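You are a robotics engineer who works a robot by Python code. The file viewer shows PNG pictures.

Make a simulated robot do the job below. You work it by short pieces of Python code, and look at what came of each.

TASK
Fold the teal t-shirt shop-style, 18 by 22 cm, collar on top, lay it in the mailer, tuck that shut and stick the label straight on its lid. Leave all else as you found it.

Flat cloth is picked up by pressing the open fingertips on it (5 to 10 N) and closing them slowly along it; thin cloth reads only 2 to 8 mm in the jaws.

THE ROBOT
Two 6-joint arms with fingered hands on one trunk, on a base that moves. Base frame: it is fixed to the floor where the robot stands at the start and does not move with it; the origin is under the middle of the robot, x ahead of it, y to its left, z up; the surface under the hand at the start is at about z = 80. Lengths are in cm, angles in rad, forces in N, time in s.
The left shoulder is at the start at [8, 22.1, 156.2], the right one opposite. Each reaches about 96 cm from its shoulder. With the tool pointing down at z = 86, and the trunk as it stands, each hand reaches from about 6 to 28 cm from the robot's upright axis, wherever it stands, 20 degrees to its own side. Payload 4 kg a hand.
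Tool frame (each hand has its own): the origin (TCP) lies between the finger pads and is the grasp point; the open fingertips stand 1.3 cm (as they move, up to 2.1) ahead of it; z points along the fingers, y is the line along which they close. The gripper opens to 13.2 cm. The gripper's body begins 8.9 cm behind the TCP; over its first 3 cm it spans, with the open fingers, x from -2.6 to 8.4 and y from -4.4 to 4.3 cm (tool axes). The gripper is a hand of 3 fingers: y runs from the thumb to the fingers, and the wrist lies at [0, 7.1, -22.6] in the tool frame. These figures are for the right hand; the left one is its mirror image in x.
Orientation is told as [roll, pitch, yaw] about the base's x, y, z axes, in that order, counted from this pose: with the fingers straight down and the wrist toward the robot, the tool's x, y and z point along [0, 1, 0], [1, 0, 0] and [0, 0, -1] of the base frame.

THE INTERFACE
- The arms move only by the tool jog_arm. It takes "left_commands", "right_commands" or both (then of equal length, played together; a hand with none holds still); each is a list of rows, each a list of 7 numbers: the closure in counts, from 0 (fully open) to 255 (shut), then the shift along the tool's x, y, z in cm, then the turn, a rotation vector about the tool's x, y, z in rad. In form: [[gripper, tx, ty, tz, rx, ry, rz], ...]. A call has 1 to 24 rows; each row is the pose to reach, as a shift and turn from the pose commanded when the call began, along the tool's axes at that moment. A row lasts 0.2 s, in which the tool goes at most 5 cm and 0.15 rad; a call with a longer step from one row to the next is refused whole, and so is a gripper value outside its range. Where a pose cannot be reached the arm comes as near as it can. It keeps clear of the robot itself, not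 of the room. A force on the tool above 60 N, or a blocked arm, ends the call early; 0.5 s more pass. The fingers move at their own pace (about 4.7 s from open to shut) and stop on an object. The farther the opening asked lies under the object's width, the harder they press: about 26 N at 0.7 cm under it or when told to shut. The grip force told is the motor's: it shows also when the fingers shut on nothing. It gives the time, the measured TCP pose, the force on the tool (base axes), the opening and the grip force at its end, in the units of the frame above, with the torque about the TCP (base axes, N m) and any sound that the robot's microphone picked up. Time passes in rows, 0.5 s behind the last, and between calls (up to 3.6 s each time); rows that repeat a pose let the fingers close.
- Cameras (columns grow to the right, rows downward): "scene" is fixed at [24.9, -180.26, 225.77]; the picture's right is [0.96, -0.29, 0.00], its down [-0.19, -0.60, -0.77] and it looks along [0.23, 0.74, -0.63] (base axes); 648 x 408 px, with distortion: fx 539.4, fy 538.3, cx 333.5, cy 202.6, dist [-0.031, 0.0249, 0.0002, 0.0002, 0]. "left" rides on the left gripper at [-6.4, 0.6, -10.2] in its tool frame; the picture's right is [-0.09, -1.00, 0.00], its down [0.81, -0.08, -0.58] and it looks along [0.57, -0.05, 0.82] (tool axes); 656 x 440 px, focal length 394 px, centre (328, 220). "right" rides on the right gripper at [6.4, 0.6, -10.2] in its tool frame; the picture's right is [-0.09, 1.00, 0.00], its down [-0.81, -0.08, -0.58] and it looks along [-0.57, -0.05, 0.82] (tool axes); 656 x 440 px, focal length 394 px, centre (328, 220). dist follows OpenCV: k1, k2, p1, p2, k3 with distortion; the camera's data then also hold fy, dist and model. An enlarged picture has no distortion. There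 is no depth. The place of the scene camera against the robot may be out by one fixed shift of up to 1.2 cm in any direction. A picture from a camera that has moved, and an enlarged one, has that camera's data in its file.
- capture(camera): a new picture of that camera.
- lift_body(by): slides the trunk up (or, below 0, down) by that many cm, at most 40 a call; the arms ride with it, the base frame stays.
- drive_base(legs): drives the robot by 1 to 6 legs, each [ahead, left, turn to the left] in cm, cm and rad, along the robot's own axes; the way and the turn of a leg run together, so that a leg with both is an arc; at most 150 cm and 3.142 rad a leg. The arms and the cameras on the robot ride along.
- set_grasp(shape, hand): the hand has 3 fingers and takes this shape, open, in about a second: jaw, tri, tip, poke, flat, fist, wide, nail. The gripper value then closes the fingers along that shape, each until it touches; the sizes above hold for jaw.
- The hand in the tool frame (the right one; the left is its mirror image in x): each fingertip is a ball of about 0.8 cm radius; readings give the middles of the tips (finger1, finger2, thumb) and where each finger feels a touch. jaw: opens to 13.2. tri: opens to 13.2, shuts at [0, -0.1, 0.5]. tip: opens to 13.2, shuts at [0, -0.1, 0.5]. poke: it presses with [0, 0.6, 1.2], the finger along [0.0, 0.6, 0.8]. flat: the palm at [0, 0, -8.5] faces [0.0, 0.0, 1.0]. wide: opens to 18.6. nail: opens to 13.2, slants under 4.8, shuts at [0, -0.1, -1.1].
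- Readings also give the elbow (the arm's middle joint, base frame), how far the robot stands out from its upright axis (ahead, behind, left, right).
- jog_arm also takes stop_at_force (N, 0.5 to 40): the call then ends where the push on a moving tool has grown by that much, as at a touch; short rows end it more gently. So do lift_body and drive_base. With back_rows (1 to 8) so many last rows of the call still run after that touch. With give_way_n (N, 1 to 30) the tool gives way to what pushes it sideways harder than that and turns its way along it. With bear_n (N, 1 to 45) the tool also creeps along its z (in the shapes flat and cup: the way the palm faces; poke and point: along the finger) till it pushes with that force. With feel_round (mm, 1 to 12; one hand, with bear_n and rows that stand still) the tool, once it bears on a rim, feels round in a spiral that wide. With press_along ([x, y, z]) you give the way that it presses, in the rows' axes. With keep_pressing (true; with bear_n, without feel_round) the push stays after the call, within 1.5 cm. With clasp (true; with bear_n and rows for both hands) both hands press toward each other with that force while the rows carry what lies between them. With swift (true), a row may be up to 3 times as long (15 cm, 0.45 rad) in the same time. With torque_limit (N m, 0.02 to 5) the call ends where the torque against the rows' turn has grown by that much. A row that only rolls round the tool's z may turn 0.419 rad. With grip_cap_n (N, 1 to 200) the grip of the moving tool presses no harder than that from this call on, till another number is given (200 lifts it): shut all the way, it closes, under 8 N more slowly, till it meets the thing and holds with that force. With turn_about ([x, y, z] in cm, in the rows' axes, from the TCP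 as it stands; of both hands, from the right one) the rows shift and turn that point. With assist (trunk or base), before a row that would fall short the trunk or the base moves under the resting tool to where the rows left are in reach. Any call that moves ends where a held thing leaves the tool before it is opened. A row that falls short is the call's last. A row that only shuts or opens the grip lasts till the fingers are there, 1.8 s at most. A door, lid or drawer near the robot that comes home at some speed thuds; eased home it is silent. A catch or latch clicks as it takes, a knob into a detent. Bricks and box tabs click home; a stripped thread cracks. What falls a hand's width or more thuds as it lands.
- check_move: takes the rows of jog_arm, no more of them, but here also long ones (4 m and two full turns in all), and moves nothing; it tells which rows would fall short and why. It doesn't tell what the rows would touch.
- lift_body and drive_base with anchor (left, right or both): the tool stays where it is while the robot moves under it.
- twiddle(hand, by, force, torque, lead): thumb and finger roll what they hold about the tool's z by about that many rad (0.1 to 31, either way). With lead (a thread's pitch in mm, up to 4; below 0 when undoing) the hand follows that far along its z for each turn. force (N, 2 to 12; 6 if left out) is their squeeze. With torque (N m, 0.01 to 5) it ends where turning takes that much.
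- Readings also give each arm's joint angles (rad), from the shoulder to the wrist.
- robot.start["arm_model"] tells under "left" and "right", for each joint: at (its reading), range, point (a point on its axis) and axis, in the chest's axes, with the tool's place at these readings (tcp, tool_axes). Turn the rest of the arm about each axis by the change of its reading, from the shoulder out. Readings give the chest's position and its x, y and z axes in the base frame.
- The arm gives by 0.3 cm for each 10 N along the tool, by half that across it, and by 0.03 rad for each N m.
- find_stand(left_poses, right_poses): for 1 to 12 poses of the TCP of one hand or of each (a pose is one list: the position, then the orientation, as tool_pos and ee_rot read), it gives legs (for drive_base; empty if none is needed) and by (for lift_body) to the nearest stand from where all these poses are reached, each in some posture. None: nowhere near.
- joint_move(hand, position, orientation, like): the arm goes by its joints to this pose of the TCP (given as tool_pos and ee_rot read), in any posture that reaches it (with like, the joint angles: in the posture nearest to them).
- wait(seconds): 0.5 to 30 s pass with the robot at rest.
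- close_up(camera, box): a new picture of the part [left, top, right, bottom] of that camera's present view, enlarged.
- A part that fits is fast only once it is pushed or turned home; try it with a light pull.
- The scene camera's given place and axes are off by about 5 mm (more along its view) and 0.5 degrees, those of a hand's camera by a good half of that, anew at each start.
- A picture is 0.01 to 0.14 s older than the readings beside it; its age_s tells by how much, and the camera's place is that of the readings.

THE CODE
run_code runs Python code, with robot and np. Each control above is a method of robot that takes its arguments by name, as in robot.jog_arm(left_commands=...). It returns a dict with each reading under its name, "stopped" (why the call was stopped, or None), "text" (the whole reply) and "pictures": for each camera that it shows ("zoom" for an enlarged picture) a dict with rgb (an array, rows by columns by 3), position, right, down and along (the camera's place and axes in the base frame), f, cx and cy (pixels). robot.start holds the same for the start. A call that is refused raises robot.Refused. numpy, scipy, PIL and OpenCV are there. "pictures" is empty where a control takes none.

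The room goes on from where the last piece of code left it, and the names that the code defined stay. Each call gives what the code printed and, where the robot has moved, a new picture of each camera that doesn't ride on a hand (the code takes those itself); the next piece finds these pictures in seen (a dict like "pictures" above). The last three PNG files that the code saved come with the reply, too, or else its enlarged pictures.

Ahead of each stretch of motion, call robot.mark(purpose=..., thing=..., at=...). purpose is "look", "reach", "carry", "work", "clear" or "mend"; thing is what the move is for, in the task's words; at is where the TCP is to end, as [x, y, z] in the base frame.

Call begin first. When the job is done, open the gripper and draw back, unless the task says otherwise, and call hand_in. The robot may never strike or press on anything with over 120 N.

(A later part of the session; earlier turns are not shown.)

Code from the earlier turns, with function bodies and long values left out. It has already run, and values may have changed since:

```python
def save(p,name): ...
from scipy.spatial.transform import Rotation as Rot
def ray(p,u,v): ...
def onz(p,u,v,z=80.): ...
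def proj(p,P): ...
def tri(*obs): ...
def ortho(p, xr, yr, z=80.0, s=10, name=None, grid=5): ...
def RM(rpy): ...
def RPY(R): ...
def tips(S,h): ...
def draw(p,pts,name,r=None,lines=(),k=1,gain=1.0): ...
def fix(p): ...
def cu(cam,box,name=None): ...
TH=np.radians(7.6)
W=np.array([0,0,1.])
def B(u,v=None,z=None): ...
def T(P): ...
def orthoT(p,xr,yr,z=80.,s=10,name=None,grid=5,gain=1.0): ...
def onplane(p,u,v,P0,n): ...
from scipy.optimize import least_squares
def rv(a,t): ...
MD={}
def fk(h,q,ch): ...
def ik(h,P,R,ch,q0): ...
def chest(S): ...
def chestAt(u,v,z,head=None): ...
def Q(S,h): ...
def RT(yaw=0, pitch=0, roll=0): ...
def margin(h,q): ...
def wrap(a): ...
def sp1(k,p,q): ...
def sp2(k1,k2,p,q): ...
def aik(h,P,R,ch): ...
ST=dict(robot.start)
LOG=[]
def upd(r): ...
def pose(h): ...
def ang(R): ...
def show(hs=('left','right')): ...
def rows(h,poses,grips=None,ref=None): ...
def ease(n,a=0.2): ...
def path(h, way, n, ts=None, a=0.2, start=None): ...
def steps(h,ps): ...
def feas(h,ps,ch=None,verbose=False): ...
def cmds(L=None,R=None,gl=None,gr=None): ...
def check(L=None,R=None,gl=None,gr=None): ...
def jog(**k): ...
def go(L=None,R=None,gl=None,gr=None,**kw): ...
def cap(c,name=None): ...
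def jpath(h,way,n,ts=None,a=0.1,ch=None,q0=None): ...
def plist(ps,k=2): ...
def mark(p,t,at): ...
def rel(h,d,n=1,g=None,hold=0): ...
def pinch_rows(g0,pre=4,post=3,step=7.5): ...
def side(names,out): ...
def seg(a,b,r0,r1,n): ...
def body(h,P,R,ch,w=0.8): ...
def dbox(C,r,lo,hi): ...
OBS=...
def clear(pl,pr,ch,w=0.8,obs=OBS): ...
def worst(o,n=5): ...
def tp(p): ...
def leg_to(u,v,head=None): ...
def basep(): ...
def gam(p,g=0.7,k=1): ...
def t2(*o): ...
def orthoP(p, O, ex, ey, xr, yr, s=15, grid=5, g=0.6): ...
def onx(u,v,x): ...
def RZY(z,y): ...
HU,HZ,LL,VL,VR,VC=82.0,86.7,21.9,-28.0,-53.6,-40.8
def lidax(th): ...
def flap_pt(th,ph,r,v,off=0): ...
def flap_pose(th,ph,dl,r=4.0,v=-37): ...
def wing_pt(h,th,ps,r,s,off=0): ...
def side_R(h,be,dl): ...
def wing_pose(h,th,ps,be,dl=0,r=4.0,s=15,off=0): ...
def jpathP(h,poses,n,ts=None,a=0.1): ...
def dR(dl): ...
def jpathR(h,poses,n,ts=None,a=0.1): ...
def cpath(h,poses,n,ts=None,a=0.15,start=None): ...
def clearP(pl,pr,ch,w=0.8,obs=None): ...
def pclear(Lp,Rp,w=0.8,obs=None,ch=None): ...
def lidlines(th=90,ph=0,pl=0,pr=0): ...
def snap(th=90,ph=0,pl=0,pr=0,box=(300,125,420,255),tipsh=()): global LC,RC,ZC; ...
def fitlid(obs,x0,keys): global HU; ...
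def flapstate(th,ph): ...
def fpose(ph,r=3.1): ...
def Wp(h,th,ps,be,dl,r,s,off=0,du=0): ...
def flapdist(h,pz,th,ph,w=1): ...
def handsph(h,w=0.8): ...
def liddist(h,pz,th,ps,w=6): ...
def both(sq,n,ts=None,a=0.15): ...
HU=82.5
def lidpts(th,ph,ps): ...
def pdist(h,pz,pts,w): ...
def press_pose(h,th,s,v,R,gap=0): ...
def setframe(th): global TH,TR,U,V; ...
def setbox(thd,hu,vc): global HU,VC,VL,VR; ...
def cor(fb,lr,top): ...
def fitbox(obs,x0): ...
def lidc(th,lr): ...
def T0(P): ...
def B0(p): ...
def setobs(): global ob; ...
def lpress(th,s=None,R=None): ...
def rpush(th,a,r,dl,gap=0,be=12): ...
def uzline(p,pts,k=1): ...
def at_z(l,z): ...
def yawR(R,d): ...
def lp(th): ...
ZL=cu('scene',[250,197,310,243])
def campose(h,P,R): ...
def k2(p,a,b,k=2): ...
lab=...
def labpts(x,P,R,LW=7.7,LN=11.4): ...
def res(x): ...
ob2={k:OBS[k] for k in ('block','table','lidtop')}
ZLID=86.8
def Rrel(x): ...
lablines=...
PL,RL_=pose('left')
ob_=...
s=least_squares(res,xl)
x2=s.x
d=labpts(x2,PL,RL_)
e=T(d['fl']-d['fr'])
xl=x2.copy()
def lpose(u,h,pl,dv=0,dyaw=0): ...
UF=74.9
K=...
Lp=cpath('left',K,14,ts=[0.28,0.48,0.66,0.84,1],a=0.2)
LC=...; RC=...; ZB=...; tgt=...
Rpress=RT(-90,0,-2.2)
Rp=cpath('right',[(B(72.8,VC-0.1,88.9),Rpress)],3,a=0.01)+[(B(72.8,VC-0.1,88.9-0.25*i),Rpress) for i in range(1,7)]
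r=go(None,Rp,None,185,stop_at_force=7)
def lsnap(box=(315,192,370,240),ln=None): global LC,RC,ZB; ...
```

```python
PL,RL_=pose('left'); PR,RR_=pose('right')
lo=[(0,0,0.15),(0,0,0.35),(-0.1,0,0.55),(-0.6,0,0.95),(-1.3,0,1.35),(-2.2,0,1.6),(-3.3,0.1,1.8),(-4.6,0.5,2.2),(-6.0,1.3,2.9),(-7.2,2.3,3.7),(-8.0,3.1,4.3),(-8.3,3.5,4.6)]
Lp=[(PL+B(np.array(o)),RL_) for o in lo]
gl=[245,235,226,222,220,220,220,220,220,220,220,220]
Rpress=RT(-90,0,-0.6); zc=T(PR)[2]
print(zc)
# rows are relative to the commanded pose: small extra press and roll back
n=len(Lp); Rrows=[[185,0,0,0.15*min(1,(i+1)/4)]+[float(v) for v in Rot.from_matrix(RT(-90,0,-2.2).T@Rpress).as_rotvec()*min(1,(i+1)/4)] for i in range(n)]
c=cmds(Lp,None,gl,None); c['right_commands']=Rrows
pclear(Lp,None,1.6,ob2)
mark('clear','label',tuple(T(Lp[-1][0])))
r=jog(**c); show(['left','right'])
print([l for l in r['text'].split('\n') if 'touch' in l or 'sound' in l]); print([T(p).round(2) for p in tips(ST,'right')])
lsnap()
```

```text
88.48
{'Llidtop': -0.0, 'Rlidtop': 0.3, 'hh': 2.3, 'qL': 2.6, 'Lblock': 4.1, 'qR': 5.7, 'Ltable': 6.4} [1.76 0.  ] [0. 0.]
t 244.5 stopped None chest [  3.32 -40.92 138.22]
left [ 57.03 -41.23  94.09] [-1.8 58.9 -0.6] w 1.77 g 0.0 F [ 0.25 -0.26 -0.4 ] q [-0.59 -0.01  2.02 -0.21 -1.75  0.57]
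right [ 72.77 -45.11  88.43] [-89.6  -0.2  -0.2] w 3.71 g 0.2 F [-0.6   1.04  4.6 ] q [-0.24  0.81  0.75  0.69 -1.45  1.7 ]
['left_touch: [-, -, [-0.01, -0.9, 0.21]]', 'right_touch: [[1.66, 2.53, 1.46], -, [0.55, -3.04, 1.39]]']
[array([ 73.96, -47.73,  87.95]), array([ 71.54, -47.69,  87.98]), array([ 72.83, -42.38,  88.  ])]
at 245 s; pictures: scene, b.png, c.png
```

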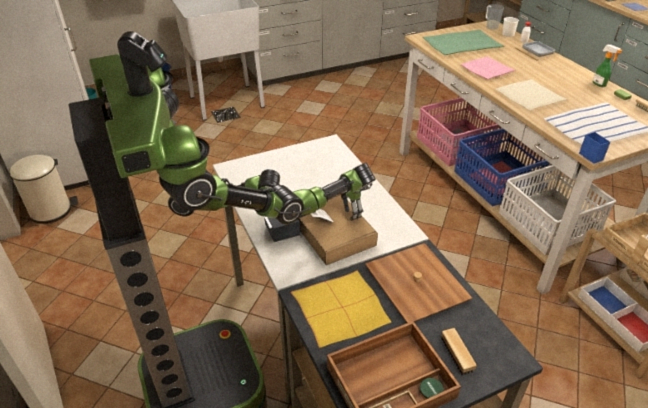

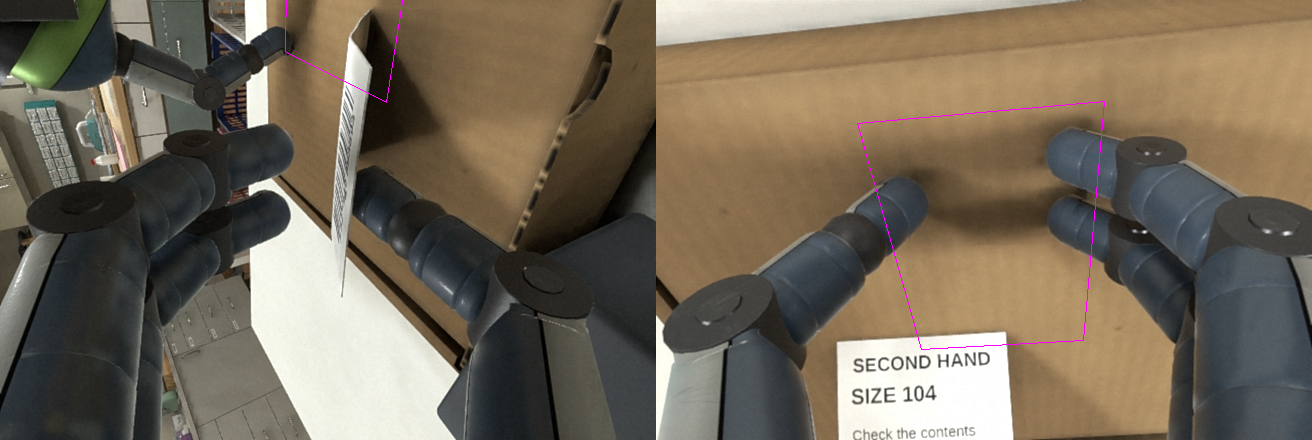

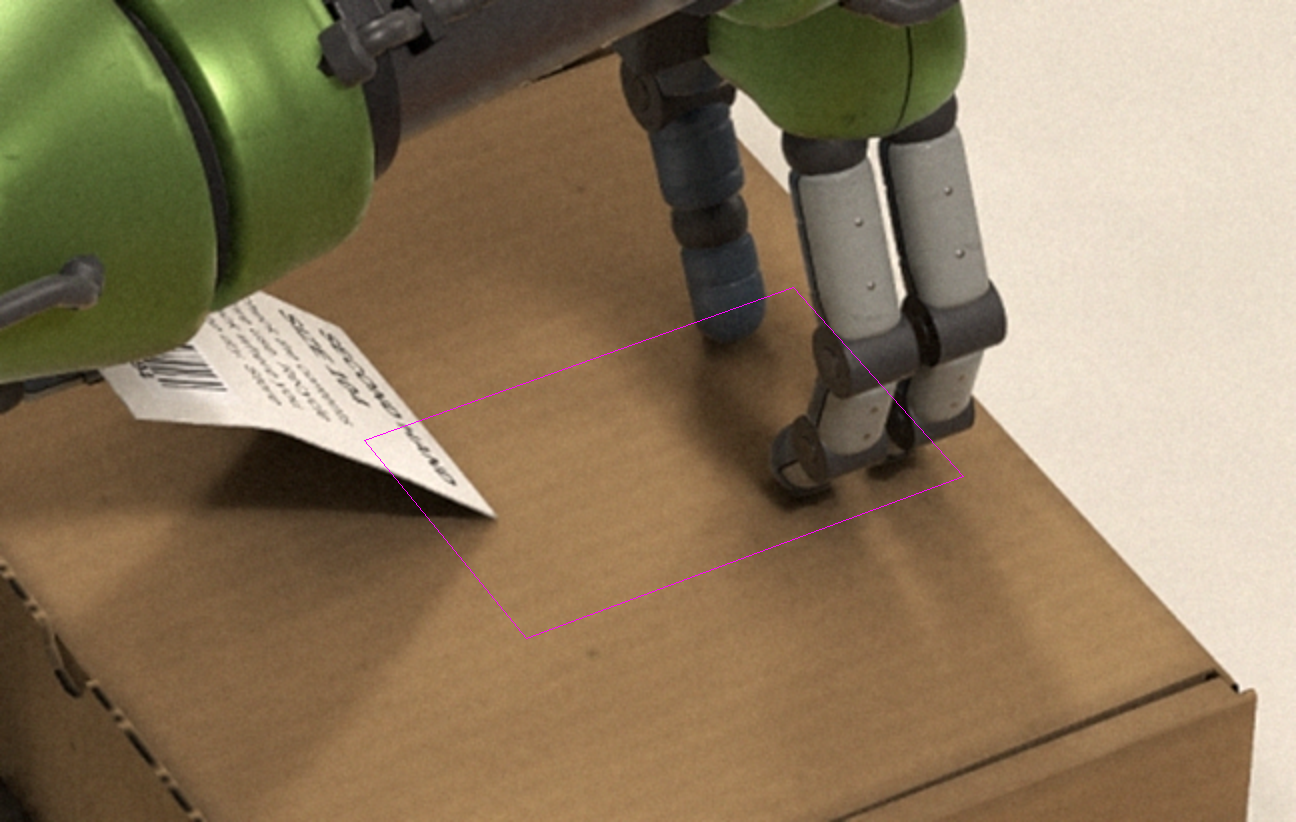

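```python
ZB=cu('scene',[255,185,395,270]); ln=lidlines(0,90,90,90)
blk=[[B0(p) for p in ((45,-35,80),(56,-35,80),(56,-35,87.5),(45,-35,87.5),(45,-35,80))]]
draw(ZB,[],'c.png',k=2,lines=[ln[0],ln[-1]]+blk)
z=cu('left',[200,0,656,306]); draw(z,[],'b.png',k=2,gain=1.3)
print(LOG[-1] if isinstance(LOG[-1],str) else type(LOG[-1])); print(r['text'])
```

```text
<class 'dict'>
t: 244.5
left_tool_pos: [64.18, -28.86, 94.09]
left_ee_rot: [0.031, -1.028, 0.161]
left_ft_force: [0.3, -0.2, -0.4]
left_moment: [0.06, -0.02, 0.06]
left_width: 1.77
left_grip_force: 0.0
left_shape: jaw
left_fingertips: [[-1.27, 1.61, 0.46], [1.17, 1.72, 0.46], [-0.02, -1.77, 0.4]]
left_touch: [-, -, [-0.01, -0.9, 0.21]]
left_joint angles: [-0.588, -0.007, 0.0, 2.019, -0.211, -1.745, 0.569]
left_elbow: [19.2, -18.0, 100.7]
right_tool_pos: [80.38, -29.49, 88.43]
right_ee_rot: [-0.004, -0.003, -1.361]
right_ft_force: [-0.8, 0.9, 4.6]
right_moment: [-0.02, 0.02, 0.02]
right_width: 3.71
right_grip_force: 0.2
right_shape: jaw
right_fingertips: [[1.18, 2.62, 0.48], [-1.24, 2.57, 0.46], [0.08, -2.73, 0.42]]
right_touch: [[1.66, 2.53, 1.46], -, [0.55, -3.04, 1.39]]
right_joint angles: [-0.243, 0.815, 0.0, 0.747, 0.688, -1.454, 1.698]
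right_elbow: [49.9, -49.1, 115.3]
left joints allow a turn about the tool's z of: [3.665, -2.094]
right joints allow a turn about the tool's z of: [1.047, -0.349]
trunk travel left (down, up): [-63.5, 20.5]
robot x, y, heading: [11.3, -39.31, 0.142]
stands out: [79.0, 29.0, 32.0, 31.0]
chest position: [11.52, -39.41, 138.22]
chest axes: [[0.9903, 0.139, -0.0022], [-0.139, 0.9903, -0.0001], [0.0022, 0.0004, 1.0]]
at 245 s; pictures: c.png, b.png
```

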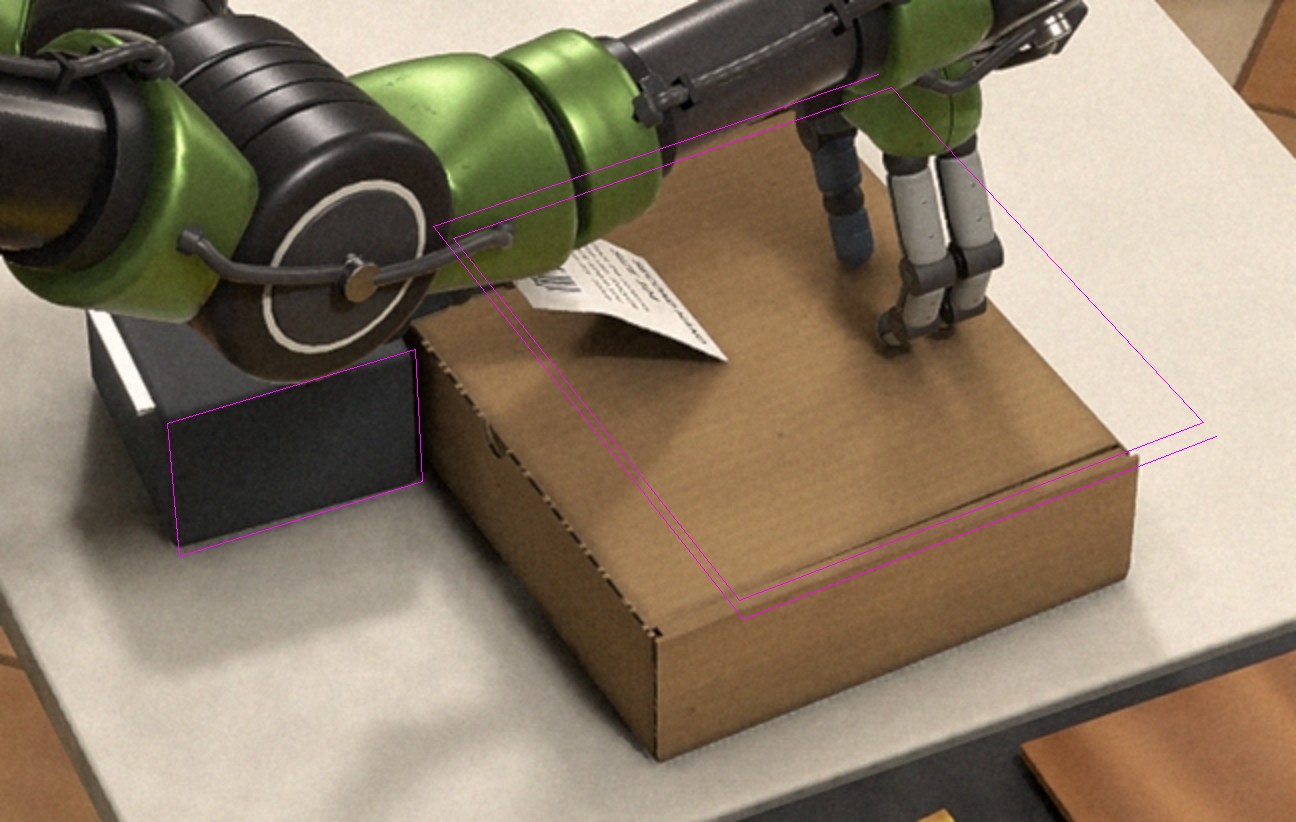

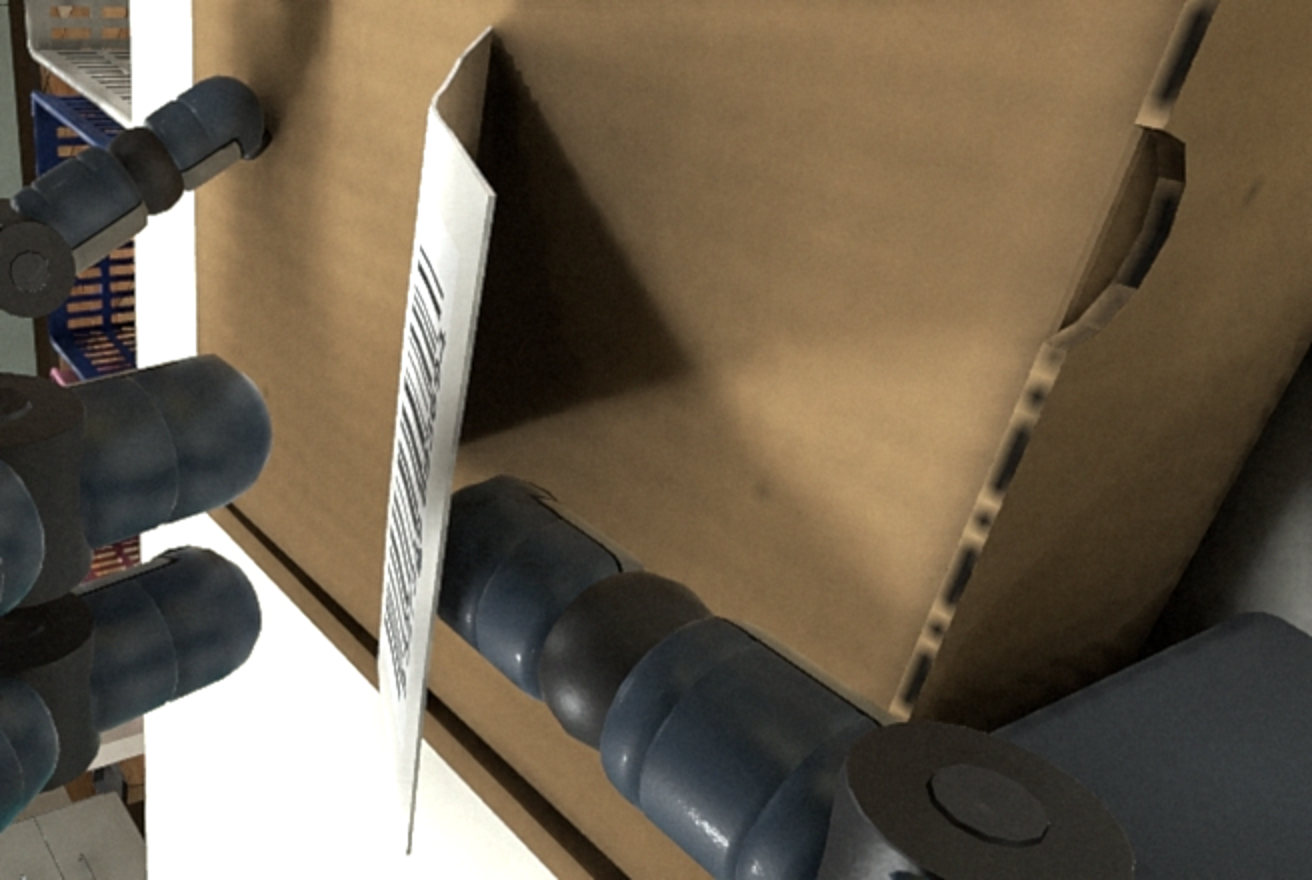

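```python
ZL2=cu('scene',[250,197,310,243]); draw(ZL,[],'/tmp/a1.bmp',gain=1.4); draw(ZL2,[],'/tmp/a2.bmp',gain=1.4); side(['/tmp/a1.bmp','/tmp/a2.bmp'],'b.png')
PL,RL_=pose('left'); ZS=cu('scene',[315,192,370,240])
ob_=[((RC,181,341),'fl'),((RC,349,332),'fr'),(k2(ZS,497,519),'fr'),(k2(ZS,341,328),'fl'),(k2(ZS,136,418),'nr'),(k2(ZS,273,428),'mr'),(k2(z,491,27),'fr'),(k2(z,494,195),'nr'),(k2(z,432,107),'mr'),(k2(z,408,853),'nl')]
s=least_squares(res,xl); x3=s.x; print(xl.round(2)); print(x3.round(2),res(x3).round(2))
d=labpts(x3,PL,RL_); print({k:T(v).round(2).tolist() for k,v in d.items()})
OLD=(np.degrees(TH),HU,VC); c_old=B(HU-11,VC,80)
obs=[(ZB,2,lambda x:cor('f','r',1),657,638),(ZB,2,lambda x:cor('f','r',0),657,761),(ZB,2,lambda x:cor('b','r',1),1138,455),(ZB,2,lambda x:cor('b','r',0),1127,577),(LC,1,lambda x:np.array([HU-22.2,VC-1.3,HZ+0.1]),597,43),(LC,1,lambda x:np.array([HU-22.2,VC+1.3,HZ+0.1]),565,119)]
x=fitbox(obs,[11.6,76,-44,0]); print('moved',T0(B(HU-11,VC,80)-c_old).round(2),'centre T0',T0(B(HU-11,VC,80)).round(2), 'front-left T0',T0(B(cor('f','l',0))).round(2),'front at block corner', T0(B(HU-22.3,VC+6,80)).round(2))
ln=lidlines(0,90,90,90); draw(ZB,[],'c.png',k=2,lines=[ln[0],ln[-1]]+lablines(x3,PL,RL_))
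```

```text
[-0.37  0.38 -1.35 -0.05  7.41 -1.22 17.11  3.78]
[-0.38 -0.74 -0.92  0.48 -4.67 -1.35 15.57  3.62] [ 0.01  0.01  0.   -0.05  0.14 -0.11  0.03 -0.12  0.11 -0.14  0.02 -0.17
  0.28 -0.12  0.09 -0.06  0.12 -0.07  0.08  0.26 -0.04]
{'nl': [55.85, -37.74, 93.92], 'nr': [55.86, -45.44, 93.93], 'ml': [59.09, -37.73, 92.31], 'mr': [59.11, -45.43, 92.32], 'fl': [64.88, -37.73, 87.11], 'fr': [64.89, -45.43, 87.12]}
[ 11.38  77.03 -44.2    0.  ] [ 0.05  0.16  0.11  0.02  0.2   0.11  0.32 -0.04  0.25  0.15  0.06  0.51]
moved [-3.51  0.29  0.  ] centre T0 [ 68.8  -39.75  80.  ] front-left T0 [ 56.61 -26.62  80.  ] front at block corner [ 57.13 -34.51  80.  ]
at 245 s; pictures: b.png, c.png
```

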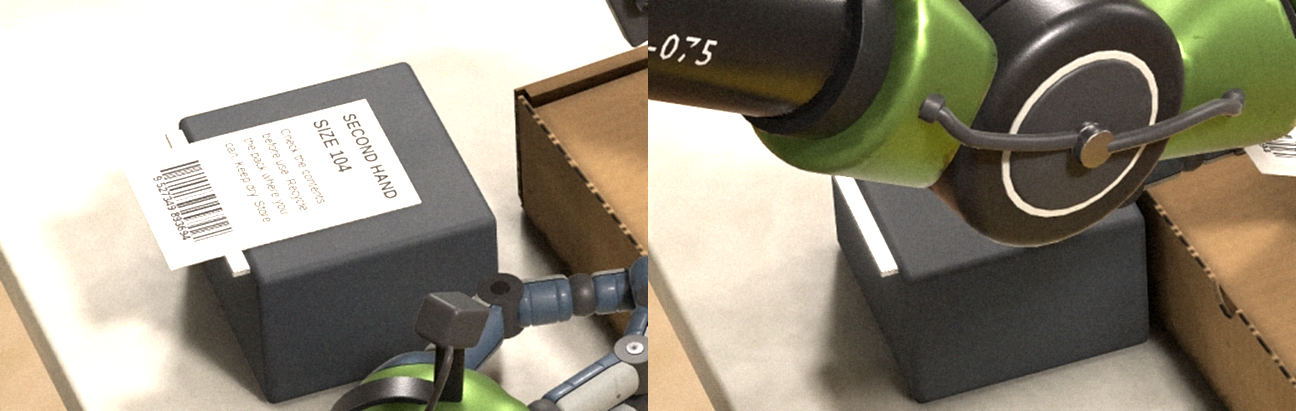

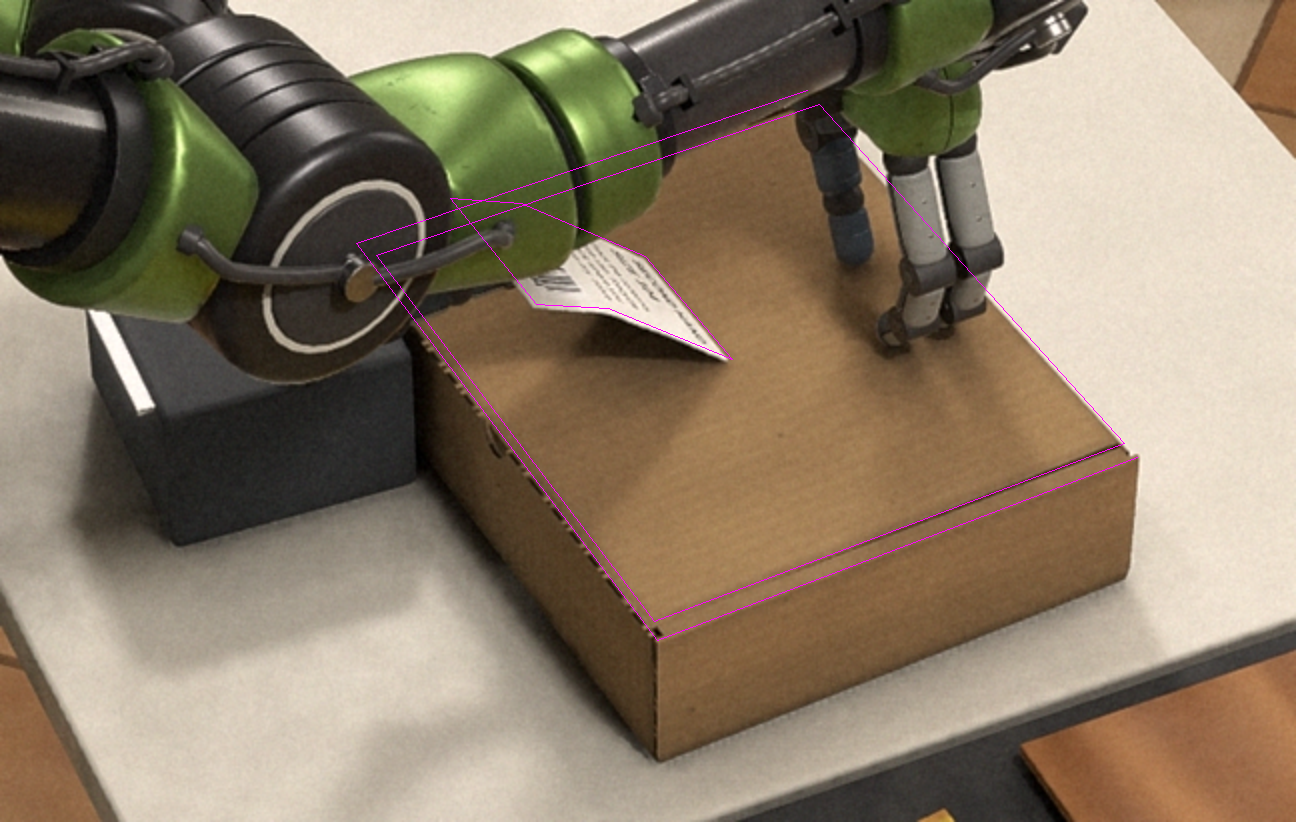

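```python
setbox(11.5,76.8,-44.4); setobs(); OBS['lidtop']=((HU-22.3,VR-1.1,80),(HU+0.2,VL+1.1,87.0)); ob2={k:OBS[k] for k in ('block','table','lidtop')}
ZLID=87.05; UF=HU-11+5.7; xl=x3.copy(); xl[7]=3.8
print(MD['left'].keys()); print(MD['left'].get('rng',None))
def hpose(uh,h,pl,dv=0,dyaw=0):
    # first hinge of the label at u=uh, h over the lid; near strip pitched pl
    Rl=yawR(dR(pl),dyaw); R=Rl@Rrel(xl).T
    hg=np.array(xl[:3])+3.8*Rrel(xl)[:,2]
    return B(uh,VC+dv,ZLID+h)-R@hg,R
ch0=chest(ST)
for dz in (0,4,7,10):
    ch=(ch0[0]+dz*W,ch0[1])
    print(dz,[round(aik('left',*hpose(UF-7.6,0,pl),ch)[0][0],2) for pl in (45,52,58,65)],[round(aik('right',B(UF-2,VC,88.3),RT(-90,p,0),ch)[0][0],2) for p in (0,-8)])
for pl in (45,52,58,65):
    P,R=hpose(UF-7.6,0,pl); tp=[T(P+R@np.array(t)) for t in ST['left_fingertips']]
    o=clearP((P,R),(B(UF-1.9,VC,88.4),RT(-90,0,0)),(ch0[0]+7*W,ch0[1]),2.5,ob2)
    print(pl,T(P).round(2),np.round(tp,2).tolist(),worst(o,4))
```

```text
dict_keys(['at', 'ax', 'pt', 'rg', 'tcp', 'R'])
None
0 [np.float64(0.09), np.float64(-0.01), np.float64(-0.09), np.float64(-0.16)] [np.float64(0.49), np.float64(0.47)]
4 [np.float64(0.2), np.float64(0.1), np.float64(0.02), np.float64(-0.05)] [np.float64(0.59), np.float64(0.43)]
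7 [np.float64(0.29), np.float64(0.18), np.float64(0.11), np.float64(0.03)] [np.float64(0.65), np.float64(-0.08)]
10 [np.float64(0.38), np.float64(0.27), np.float64(0.19), np.float64(0.12)] [np.float64(0.41), np.float64(-0.23)]
45 [ 62.38 -44.04  89.52] [[63.87, -45.35, 90.19], [64.01, -42.92, 90.29], [61.29, -44.02, 88.07]] {'Llidtop': 0.0, 'Rlidtop': 0.2, 'hh': 1.4, 'qL': 2.9}
52 [ 62.69 -44.04  89.68] [[64.26, -45.35, 90.17], [64.41, -42.92, 90.25], [61.43, -44.02, 88.38]] {'Rlidtop': 0.2, 'Llidtop': 0.4, 'hh': 0.9, 'qL': 1.8}
58 [ 62.97 -44.04  89.8 ] [[64.58, -45.35, 90.12], [64.74, -42.92, 90.18], [61.58, -44.02, 88.63]] {'hh': -0.0, 'Rlidtop': 0.2, 'Llidtop': 0.7, 'qL': 1.1}
65 [ 63.31 -44.04  89.89] [[64.95, -45.35, 90.01], [65.11, -42.92, 90.06], [61.79, -44.02, 88.9]] {'hh': -1.2, 'Rlidtop': 0.2, 'qL': 0.3, 'Llidtop': 1.0}
at 245 s; pictures: none, as the robot has not moved
```

```python
mark('mend','label',tuple(T(pose('left')[0])+np.array([0,0,5])))
r=robot.lift_body(by=5); upd(r); show(['left','right'])
LC=cap('left'); RC=cap('right'); ZS=cu('scene',[295,185,385,262]); ln=lidlines(0,90,90,90); tgt=[lab(B(UF-11.4,VC,ZLID),B(1,0,0))]
ln=[ln[0],ln[-1]]+tgt+lablines(xl,*pose('left'))
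draw(LC,[],'/tmp/a1.bmp',lines=ln,gain=1.1); draw(RC,[],'/tmp/a2.bmp',lines=ln); side(['/tmp/a1.bmp','/tmp/a2.bmp'],'b.png'); draw(ZS,[],'c.png',k=2,lines=ln)
orthoT(RC,(50,82),(-62,-26),z=87.0,s=24,name='d.png',grid=2)
```

```text
t 245.7 stopped None chest [  3.51 -40.92 143.23]
left [ 57.11 -41.05  99.  ] [-1.5 58.9 -0.3] w 1.79 g 0.0 F [-0.35  0.28 -0.3 ] q [-0.59 -0.01  2.02 -0.21 -1.74  0.57]
right [ 72.87 -44.95  93.2 ] [-89.5  -0.3  -0.4] w 3.6 g 0.2 F [ 0.3   0.45 -0.6 ] q [-0.24  0.81  0.74  0.69 -1.45  1.7 ]
at 246 s; pictures: scene, b.png, c.png, d.png
```

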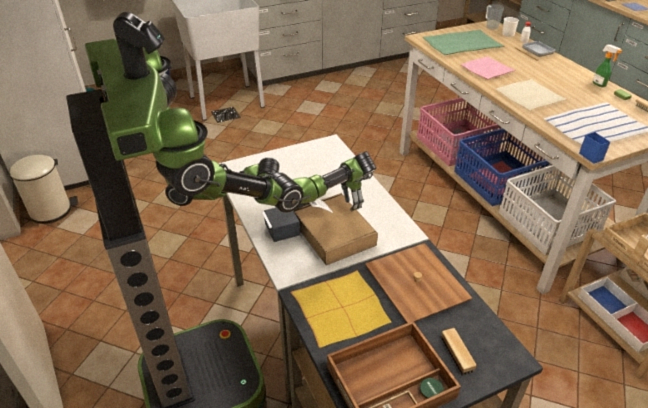

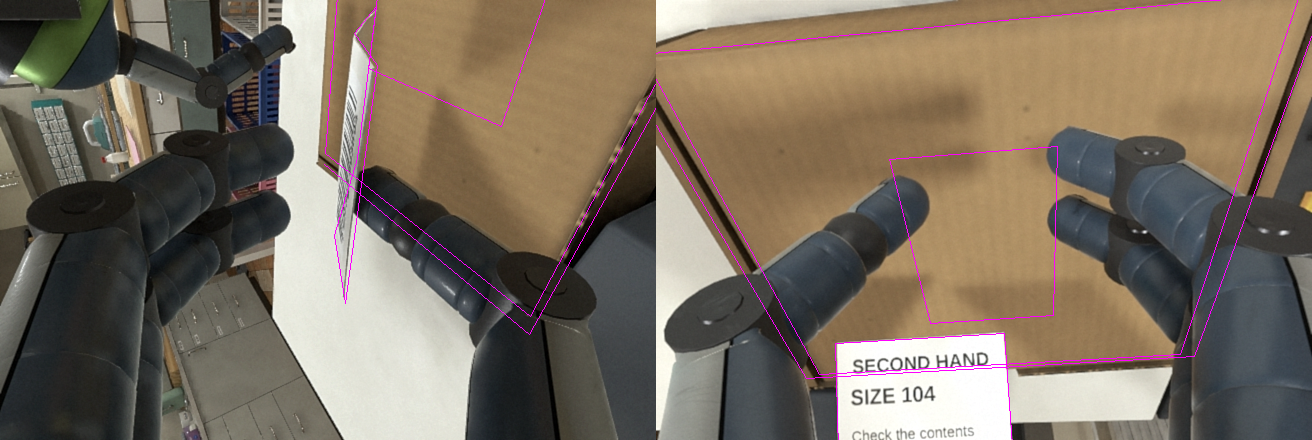

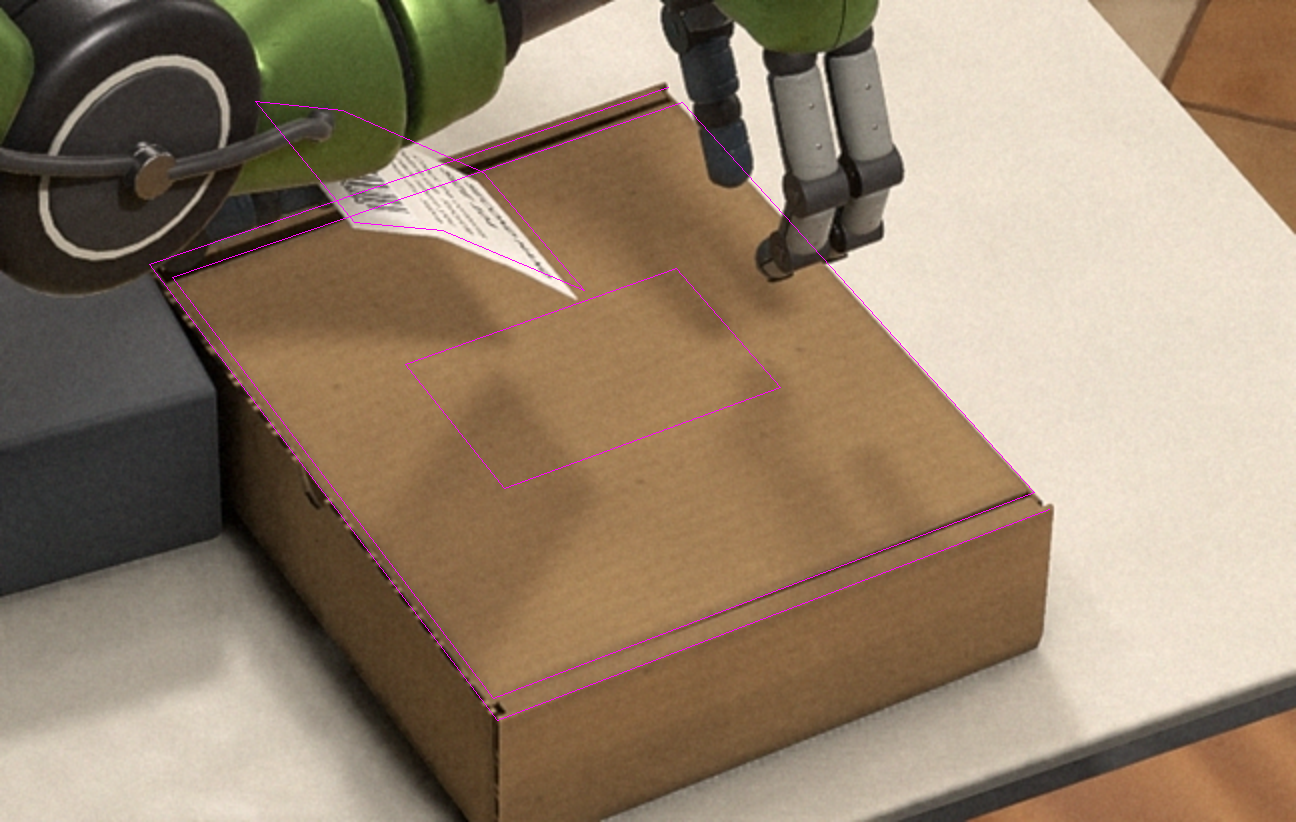

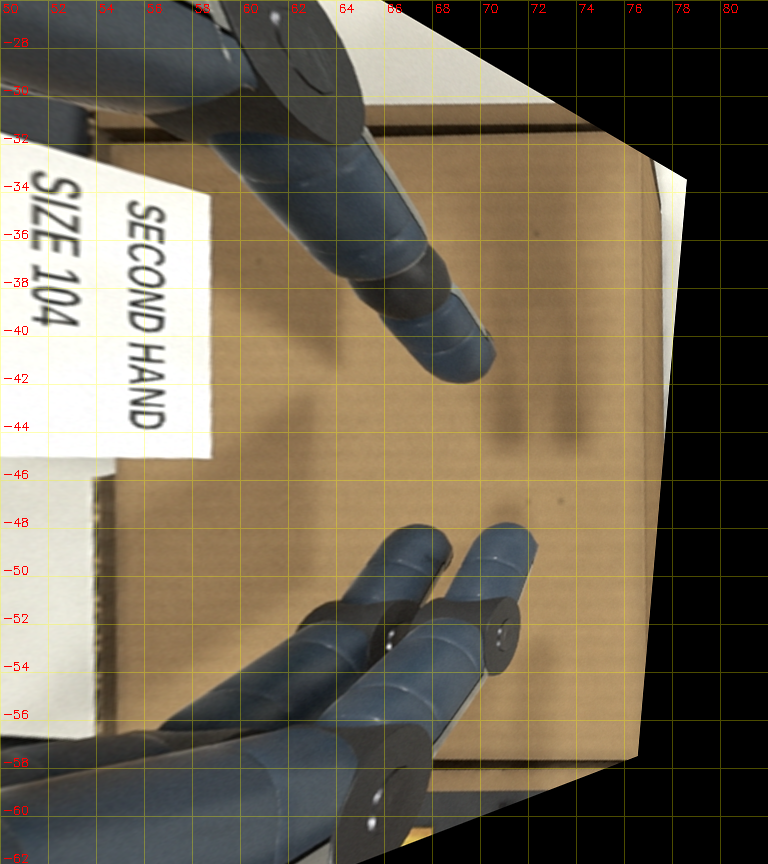

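```python
UF=71.55; dv=-0.15
K=[hpose(UF-6.3,7.6,26,dv+0.4),hpose(UF-5.65,5.2,27,dv),hpose(UF-6.45,4.1,31,dv),hpose(UF-7.0,3.05,35.5,dv),hpose(UF-7.4,1.9,41,dv),hpose(UF-7.6,0.9,46.5,dv),hpose(UF-7.65,0.05,52,dv)]
Lp=cpath('left',K,22,ts=[0.27,0.43,0.54,0.65,0.77,0.89,1],a=0.15)
Rpress=RT(-90,-2,-0.4)
Rp=cpath('right',[(B(72.5,VC-0.3,93.4),RT(-89.7,-1,-0.3)),(B(71.3,VC-0.2,92.2),RT(-90,-2,-0.4)),(B(UF-1.85,VC+dv,89.6),Rpress)],22,ts=[0.45,0.7,1],a=0.15)
pclear(Lp,Rp,2.5,ob2); print(feas('left',Lp).round(2),feas('right',Rp).round(2))
print([round(min(T(v)[2] for v in labpts(xl,*p).values()),1) for p in Lp][:12])
r=check(Lp,Rp,220,185)
if 'every row' in r['text']:
    mark('mend','label',tuple(T(Lp[-1][0])))
    r=go(Lp,Rp,220,185); show(['left','right'])
    print([l for l in r['text'].split('\n') if 'touch' in l or 'sound' in l])
    tgt=[lab(B(UF-11.4,VC+dv,ZLID),B(1,0,0))]; lsnap((308,194,363,242))
```

```text
{'Llidtop': 0.4, 'hh': 0.7, 'qL': 1.2, 'Rlidtop': 1.3, 'Lblock': 5.5, 'qR': 5.5, 'Ltable': 6.9} [1.48 0.04] [0.55 0.  ]
[0.27 0.28 0.3  0.33 0.35 0.37 0.39 0.41 0.43 0.43 0.4  0.37 0.34 0.32
 0.29 0.26 0.23 0.2  0.17 0.15 0.13 0.12] [0.57 0.57 0.57 0.57 0.57 0.57 0.56 0.56 0.56 0.56 0.56 0.55 0.55 0.55
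 0.55 0.56 0.56 0.56 0.57 0.57 0.58 0.58]
[np.float64(92.0), np.float64(91.8), np.float64(91.4), np.float64(91.0), np.float64(90.4), np.float64(89.9), np.float64(89.2), np.float64(88.4), np.float64(87.5), np.float64(86.8), np.float64(86.1), np.float64(85.5)]
every row is in reach
left fingertips at the last pose, as now bent (base frame): [[72.1, -31.7, 90.3], [71.7, -29.4, 90.3], [69.0, -31.0, 88.5]]
right fingertips at the last pose, as now bent (base frame): [[78.8, -32.1, 89.0], [76.5, -32.6, 89.2], [76.6, -27.1, 89.2]]
t 250.6 stopped None chest [  3.58 -40.95 143.22]
left [ 62.71 -44.18  89.75] [-1.7 33.3 -0.5] w 1.8 g 0.0 F [-0.72  0.45 -0.6 ] q [-0.46  0.33  1.46  0.05 -1.89  0.51]
right [ 69.68 -44.57  89.64] [-90.3  -2.   -0.5] w 3.6 g 0.2 F [ 0.85  0.64 -0.2 ] q [-0.26  0.72  0.82  0.69 -1.44  1.73]
['left_touch: [-, -, [-0.02, -1.07, 0.36]]']
at 251 s; pictures: scene, b.png, c.png
```

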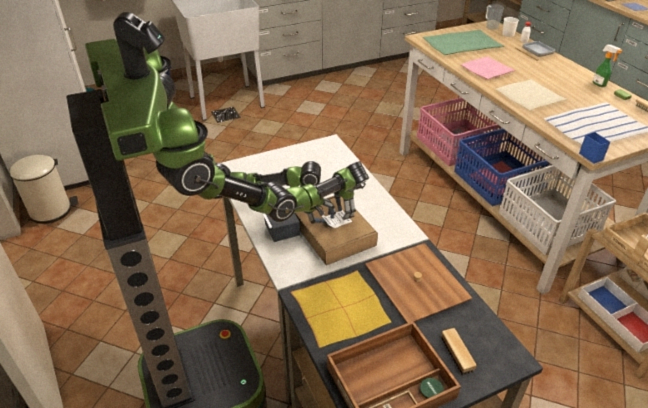

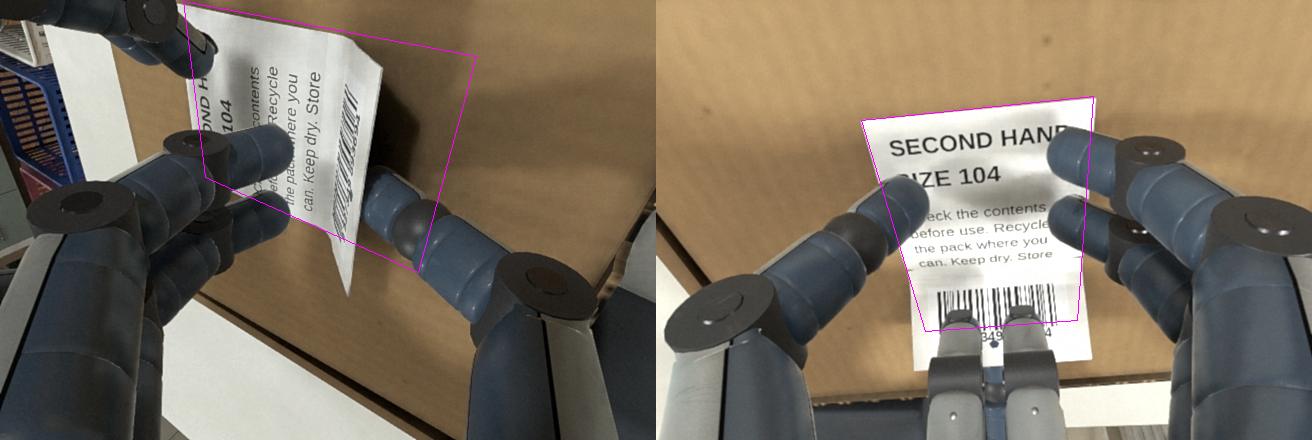

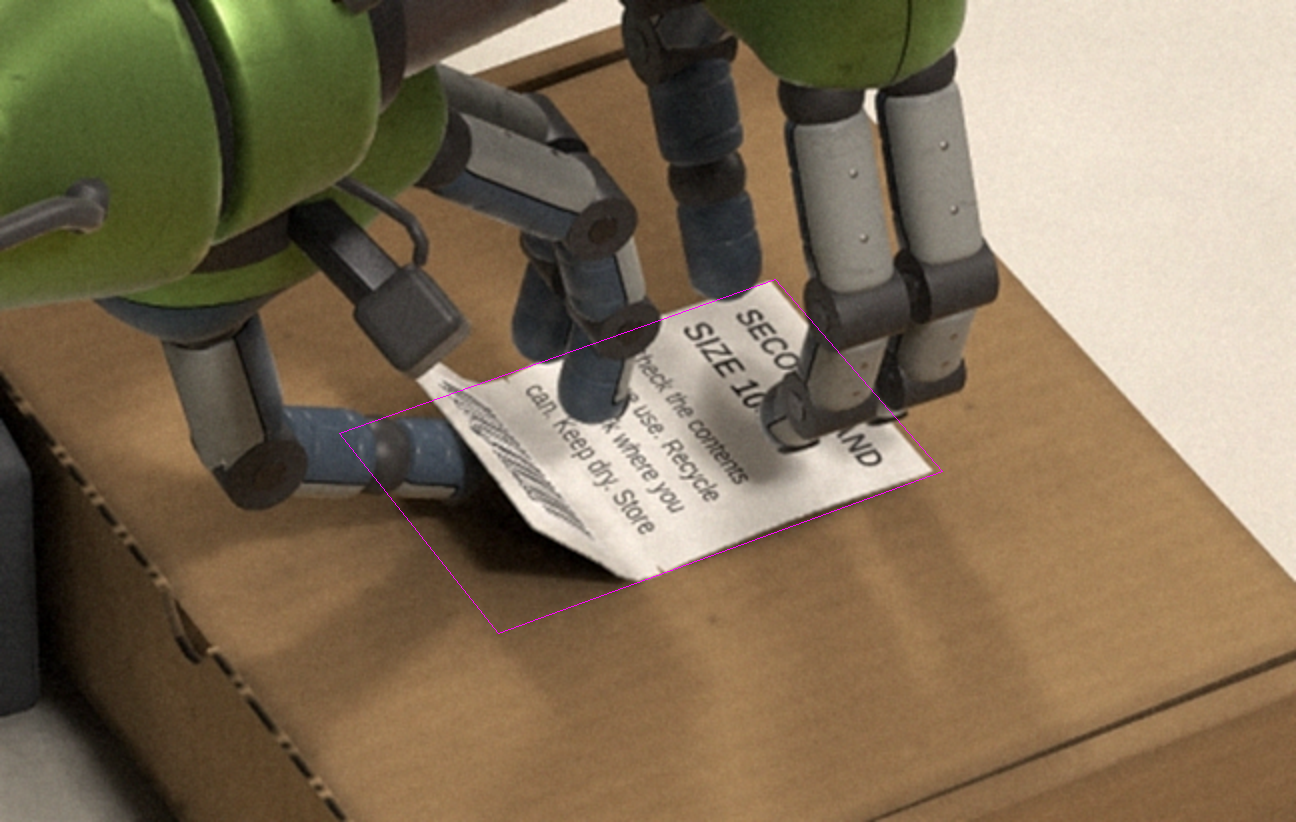

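```python
Rp=[(B(UF-1.9,VC+dv,z_),Rpress) for z_ in (89.15,88.75,88.5,88.3,88.1,87.9,87.7,87.5,87.3)]
mark('work','label',(UF-1.9,VC+dv,88.2))
r=go(None,Rp,None,185,stop_at_force=16); show(['left','right'])
print([l for l in r['text'].split('\n') if 'touch' in l or 'sound' in l]); print([T(p).round(2) for p in tips(ST,'right')],[T(p).round(2) for p in tips(ST,'left')])
lsnap((308,194,363,242))
```

```text
t 252.9 stopped stopped in row 9 (right hand): the force on the tool changed by as much as was asked; the commanded pose now lies on the row's line, as far along as the tool got chest [  3.48 -40.96 143.21]
left [ 62.74 -44.22  89.73] [-1.7 33.3 -0.5] w 1.8 g 0.1 F [-0.53  0.41 -1.  ] q [-0.46  0.34  1.45  0.05 -1.89  0.51]
right [ 69.82 -44.48  88.46] [-89.9  -1.7  -0.2] w 3.57 g 0.0 F [-2.1  -1.31  5.8 ] q [-0.26  0.73  0.76  0.7  -1.4   1.68]
['left_touch: [-, -, [-0.04, -0.92, 0.3]]', 'right_touch: [[1.58, 2.62, 1.36], -, [0.49, -2.89, 1.43]]']
[array([ 71.03, -47.05,  87.95]), array([ 68.58, -47.06,  88.05]), array([ 69.88, -41.75,  88.03])] [array([ 64.31, -45.53,  90.22]), array([ 64.46, -43.09,  90.3 ]), array([ 61.58, -44.19,  88.43])]
at 253 s; pictures: scene, b.png, c.png
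```

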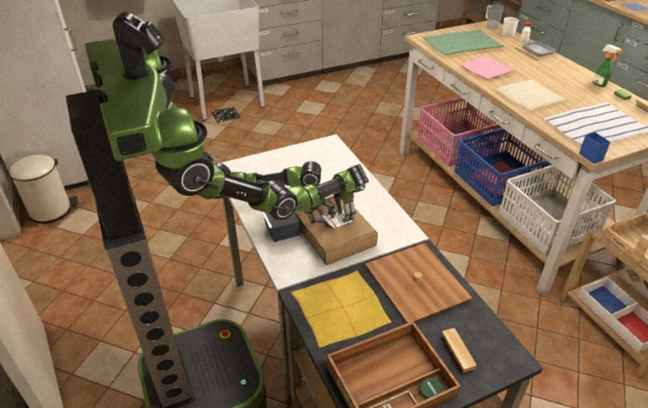

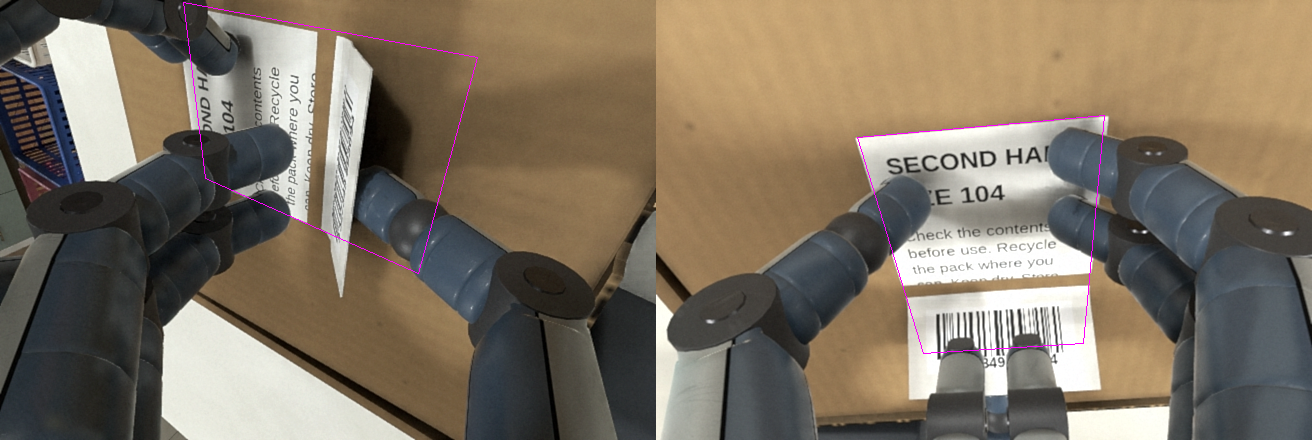

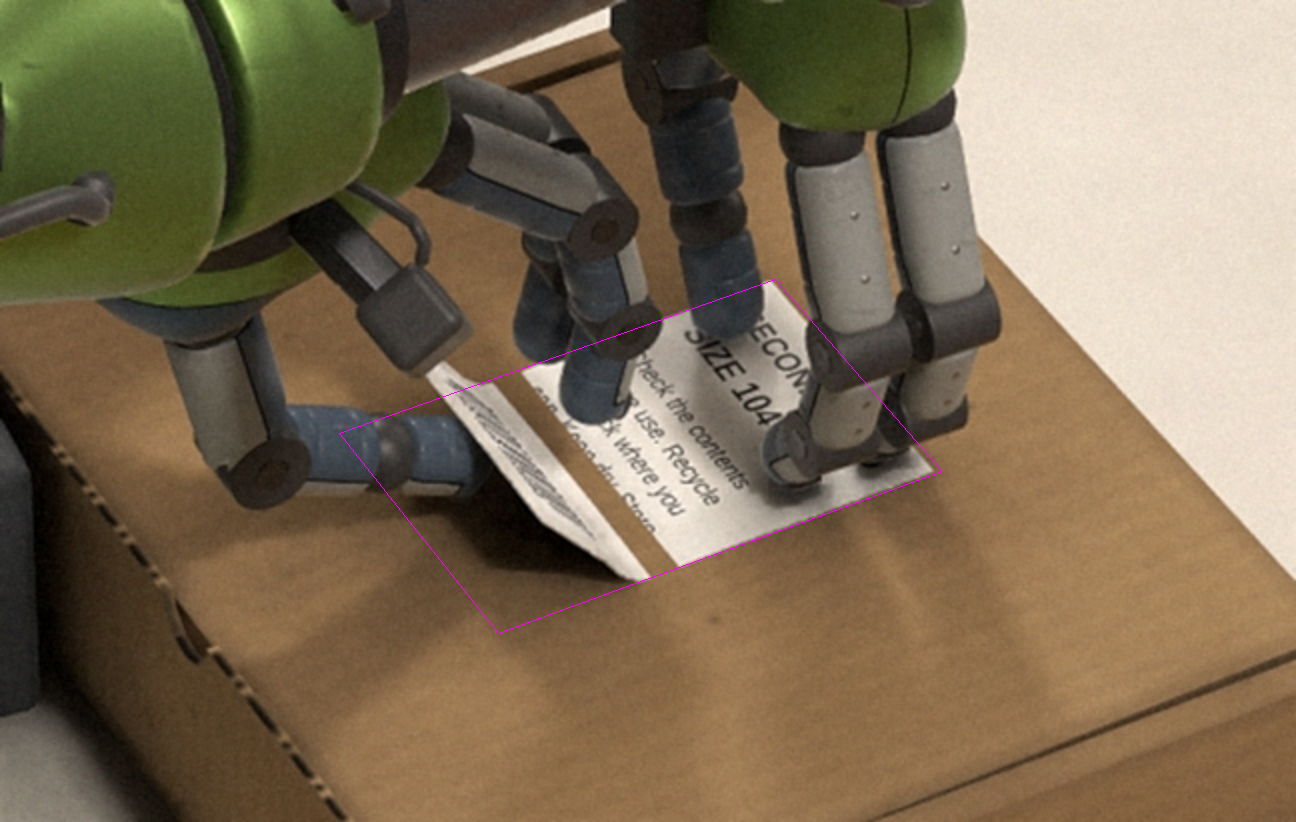

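```python
mark('work','label',(UF-1.9,VC+dv,88.2))
r=jog(right_commands=[[185,0,0,0,0,0,0]]*4,bear_n=10,keep_pressing=True); show(['left','right'])
print([l for l in r['text'].split('\n') if 'touch' in l or 'sound' in l])
PL,RL_=pose('left')
lo=[(-0.12,0,-0.1),(-0.25,0,-0.2),(-0.4,0,-0.28),(-0.6,0,-0.3),(-0.8,0,-0.3),(-1.0,0,-0.3),(-1.2,0,-0.3)]
Lp=[(PL+B(np.array(o)),RL_) for o in lo]
mark('clear','label',tuple(T(Lp[-1][0])))
r=go(Lp,None,220,None,stop_at_force=6); show(['left','right'])
print([l for l in r['text'].split('\n') if 'touch' in l or 'sound' in l or 'left_fingertips' in l])
lsnap((308,194,363,242))
```

```text
t 254.3 stopped None chest [  3.4  -40.97 143.23]
left [ 62.68 -44.22  89.76] [-1.7 33.3 -0.5] w 1.72 g 0.0 F [-0.63  0.43  0.2 ] q [-0.46  0.33  1.45  0.05 -1.89  0.51]
right [ 69.81 -44.51  88.43] [-90.   -1.2  -0.2] w 3.67 g 0.0 F [-0.4  -1.96  9.3 ] q [-0.26  0.73  0.76  0.69 -1.4   1.68]
['left_touch: [-, -, [0.0, -1.01, 0.26]]', 'right_touch: [[1.57, 2.51, 1.42], -, [0.45, -3.09, 1.41]]']
t 256.1 stopped None chest [  3.4  -40.96 143.23]
left [ 61.52 -44.2   89.4 ] [-1.7 33.4 -0.5] w 1.68 g 0.0 F [-0.08  0.12 -0.3 ] q [-0.47  0.3   1.48  0.05 -1.89  0.52]
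right [ 69.81 -44.49  88.43] [-90.   -1.2  -0.3] w 3.67 g 0.0 F [-0.34 -1.67  9.3 ] q [-0.26  0.72  0.77  0.69 -1.4   1.68]
['left_fingertips: [[-1.27, 1.61, 0.46], [1.17, 1.72, 0.46], [0.03, -1.78, 0.38]]', 'right_touch: [[1.64, 2.61, 1.3], -, [0.48, -2.99, 1.43]]']
at 256 s; pictures: scene, b.png, c.png
```

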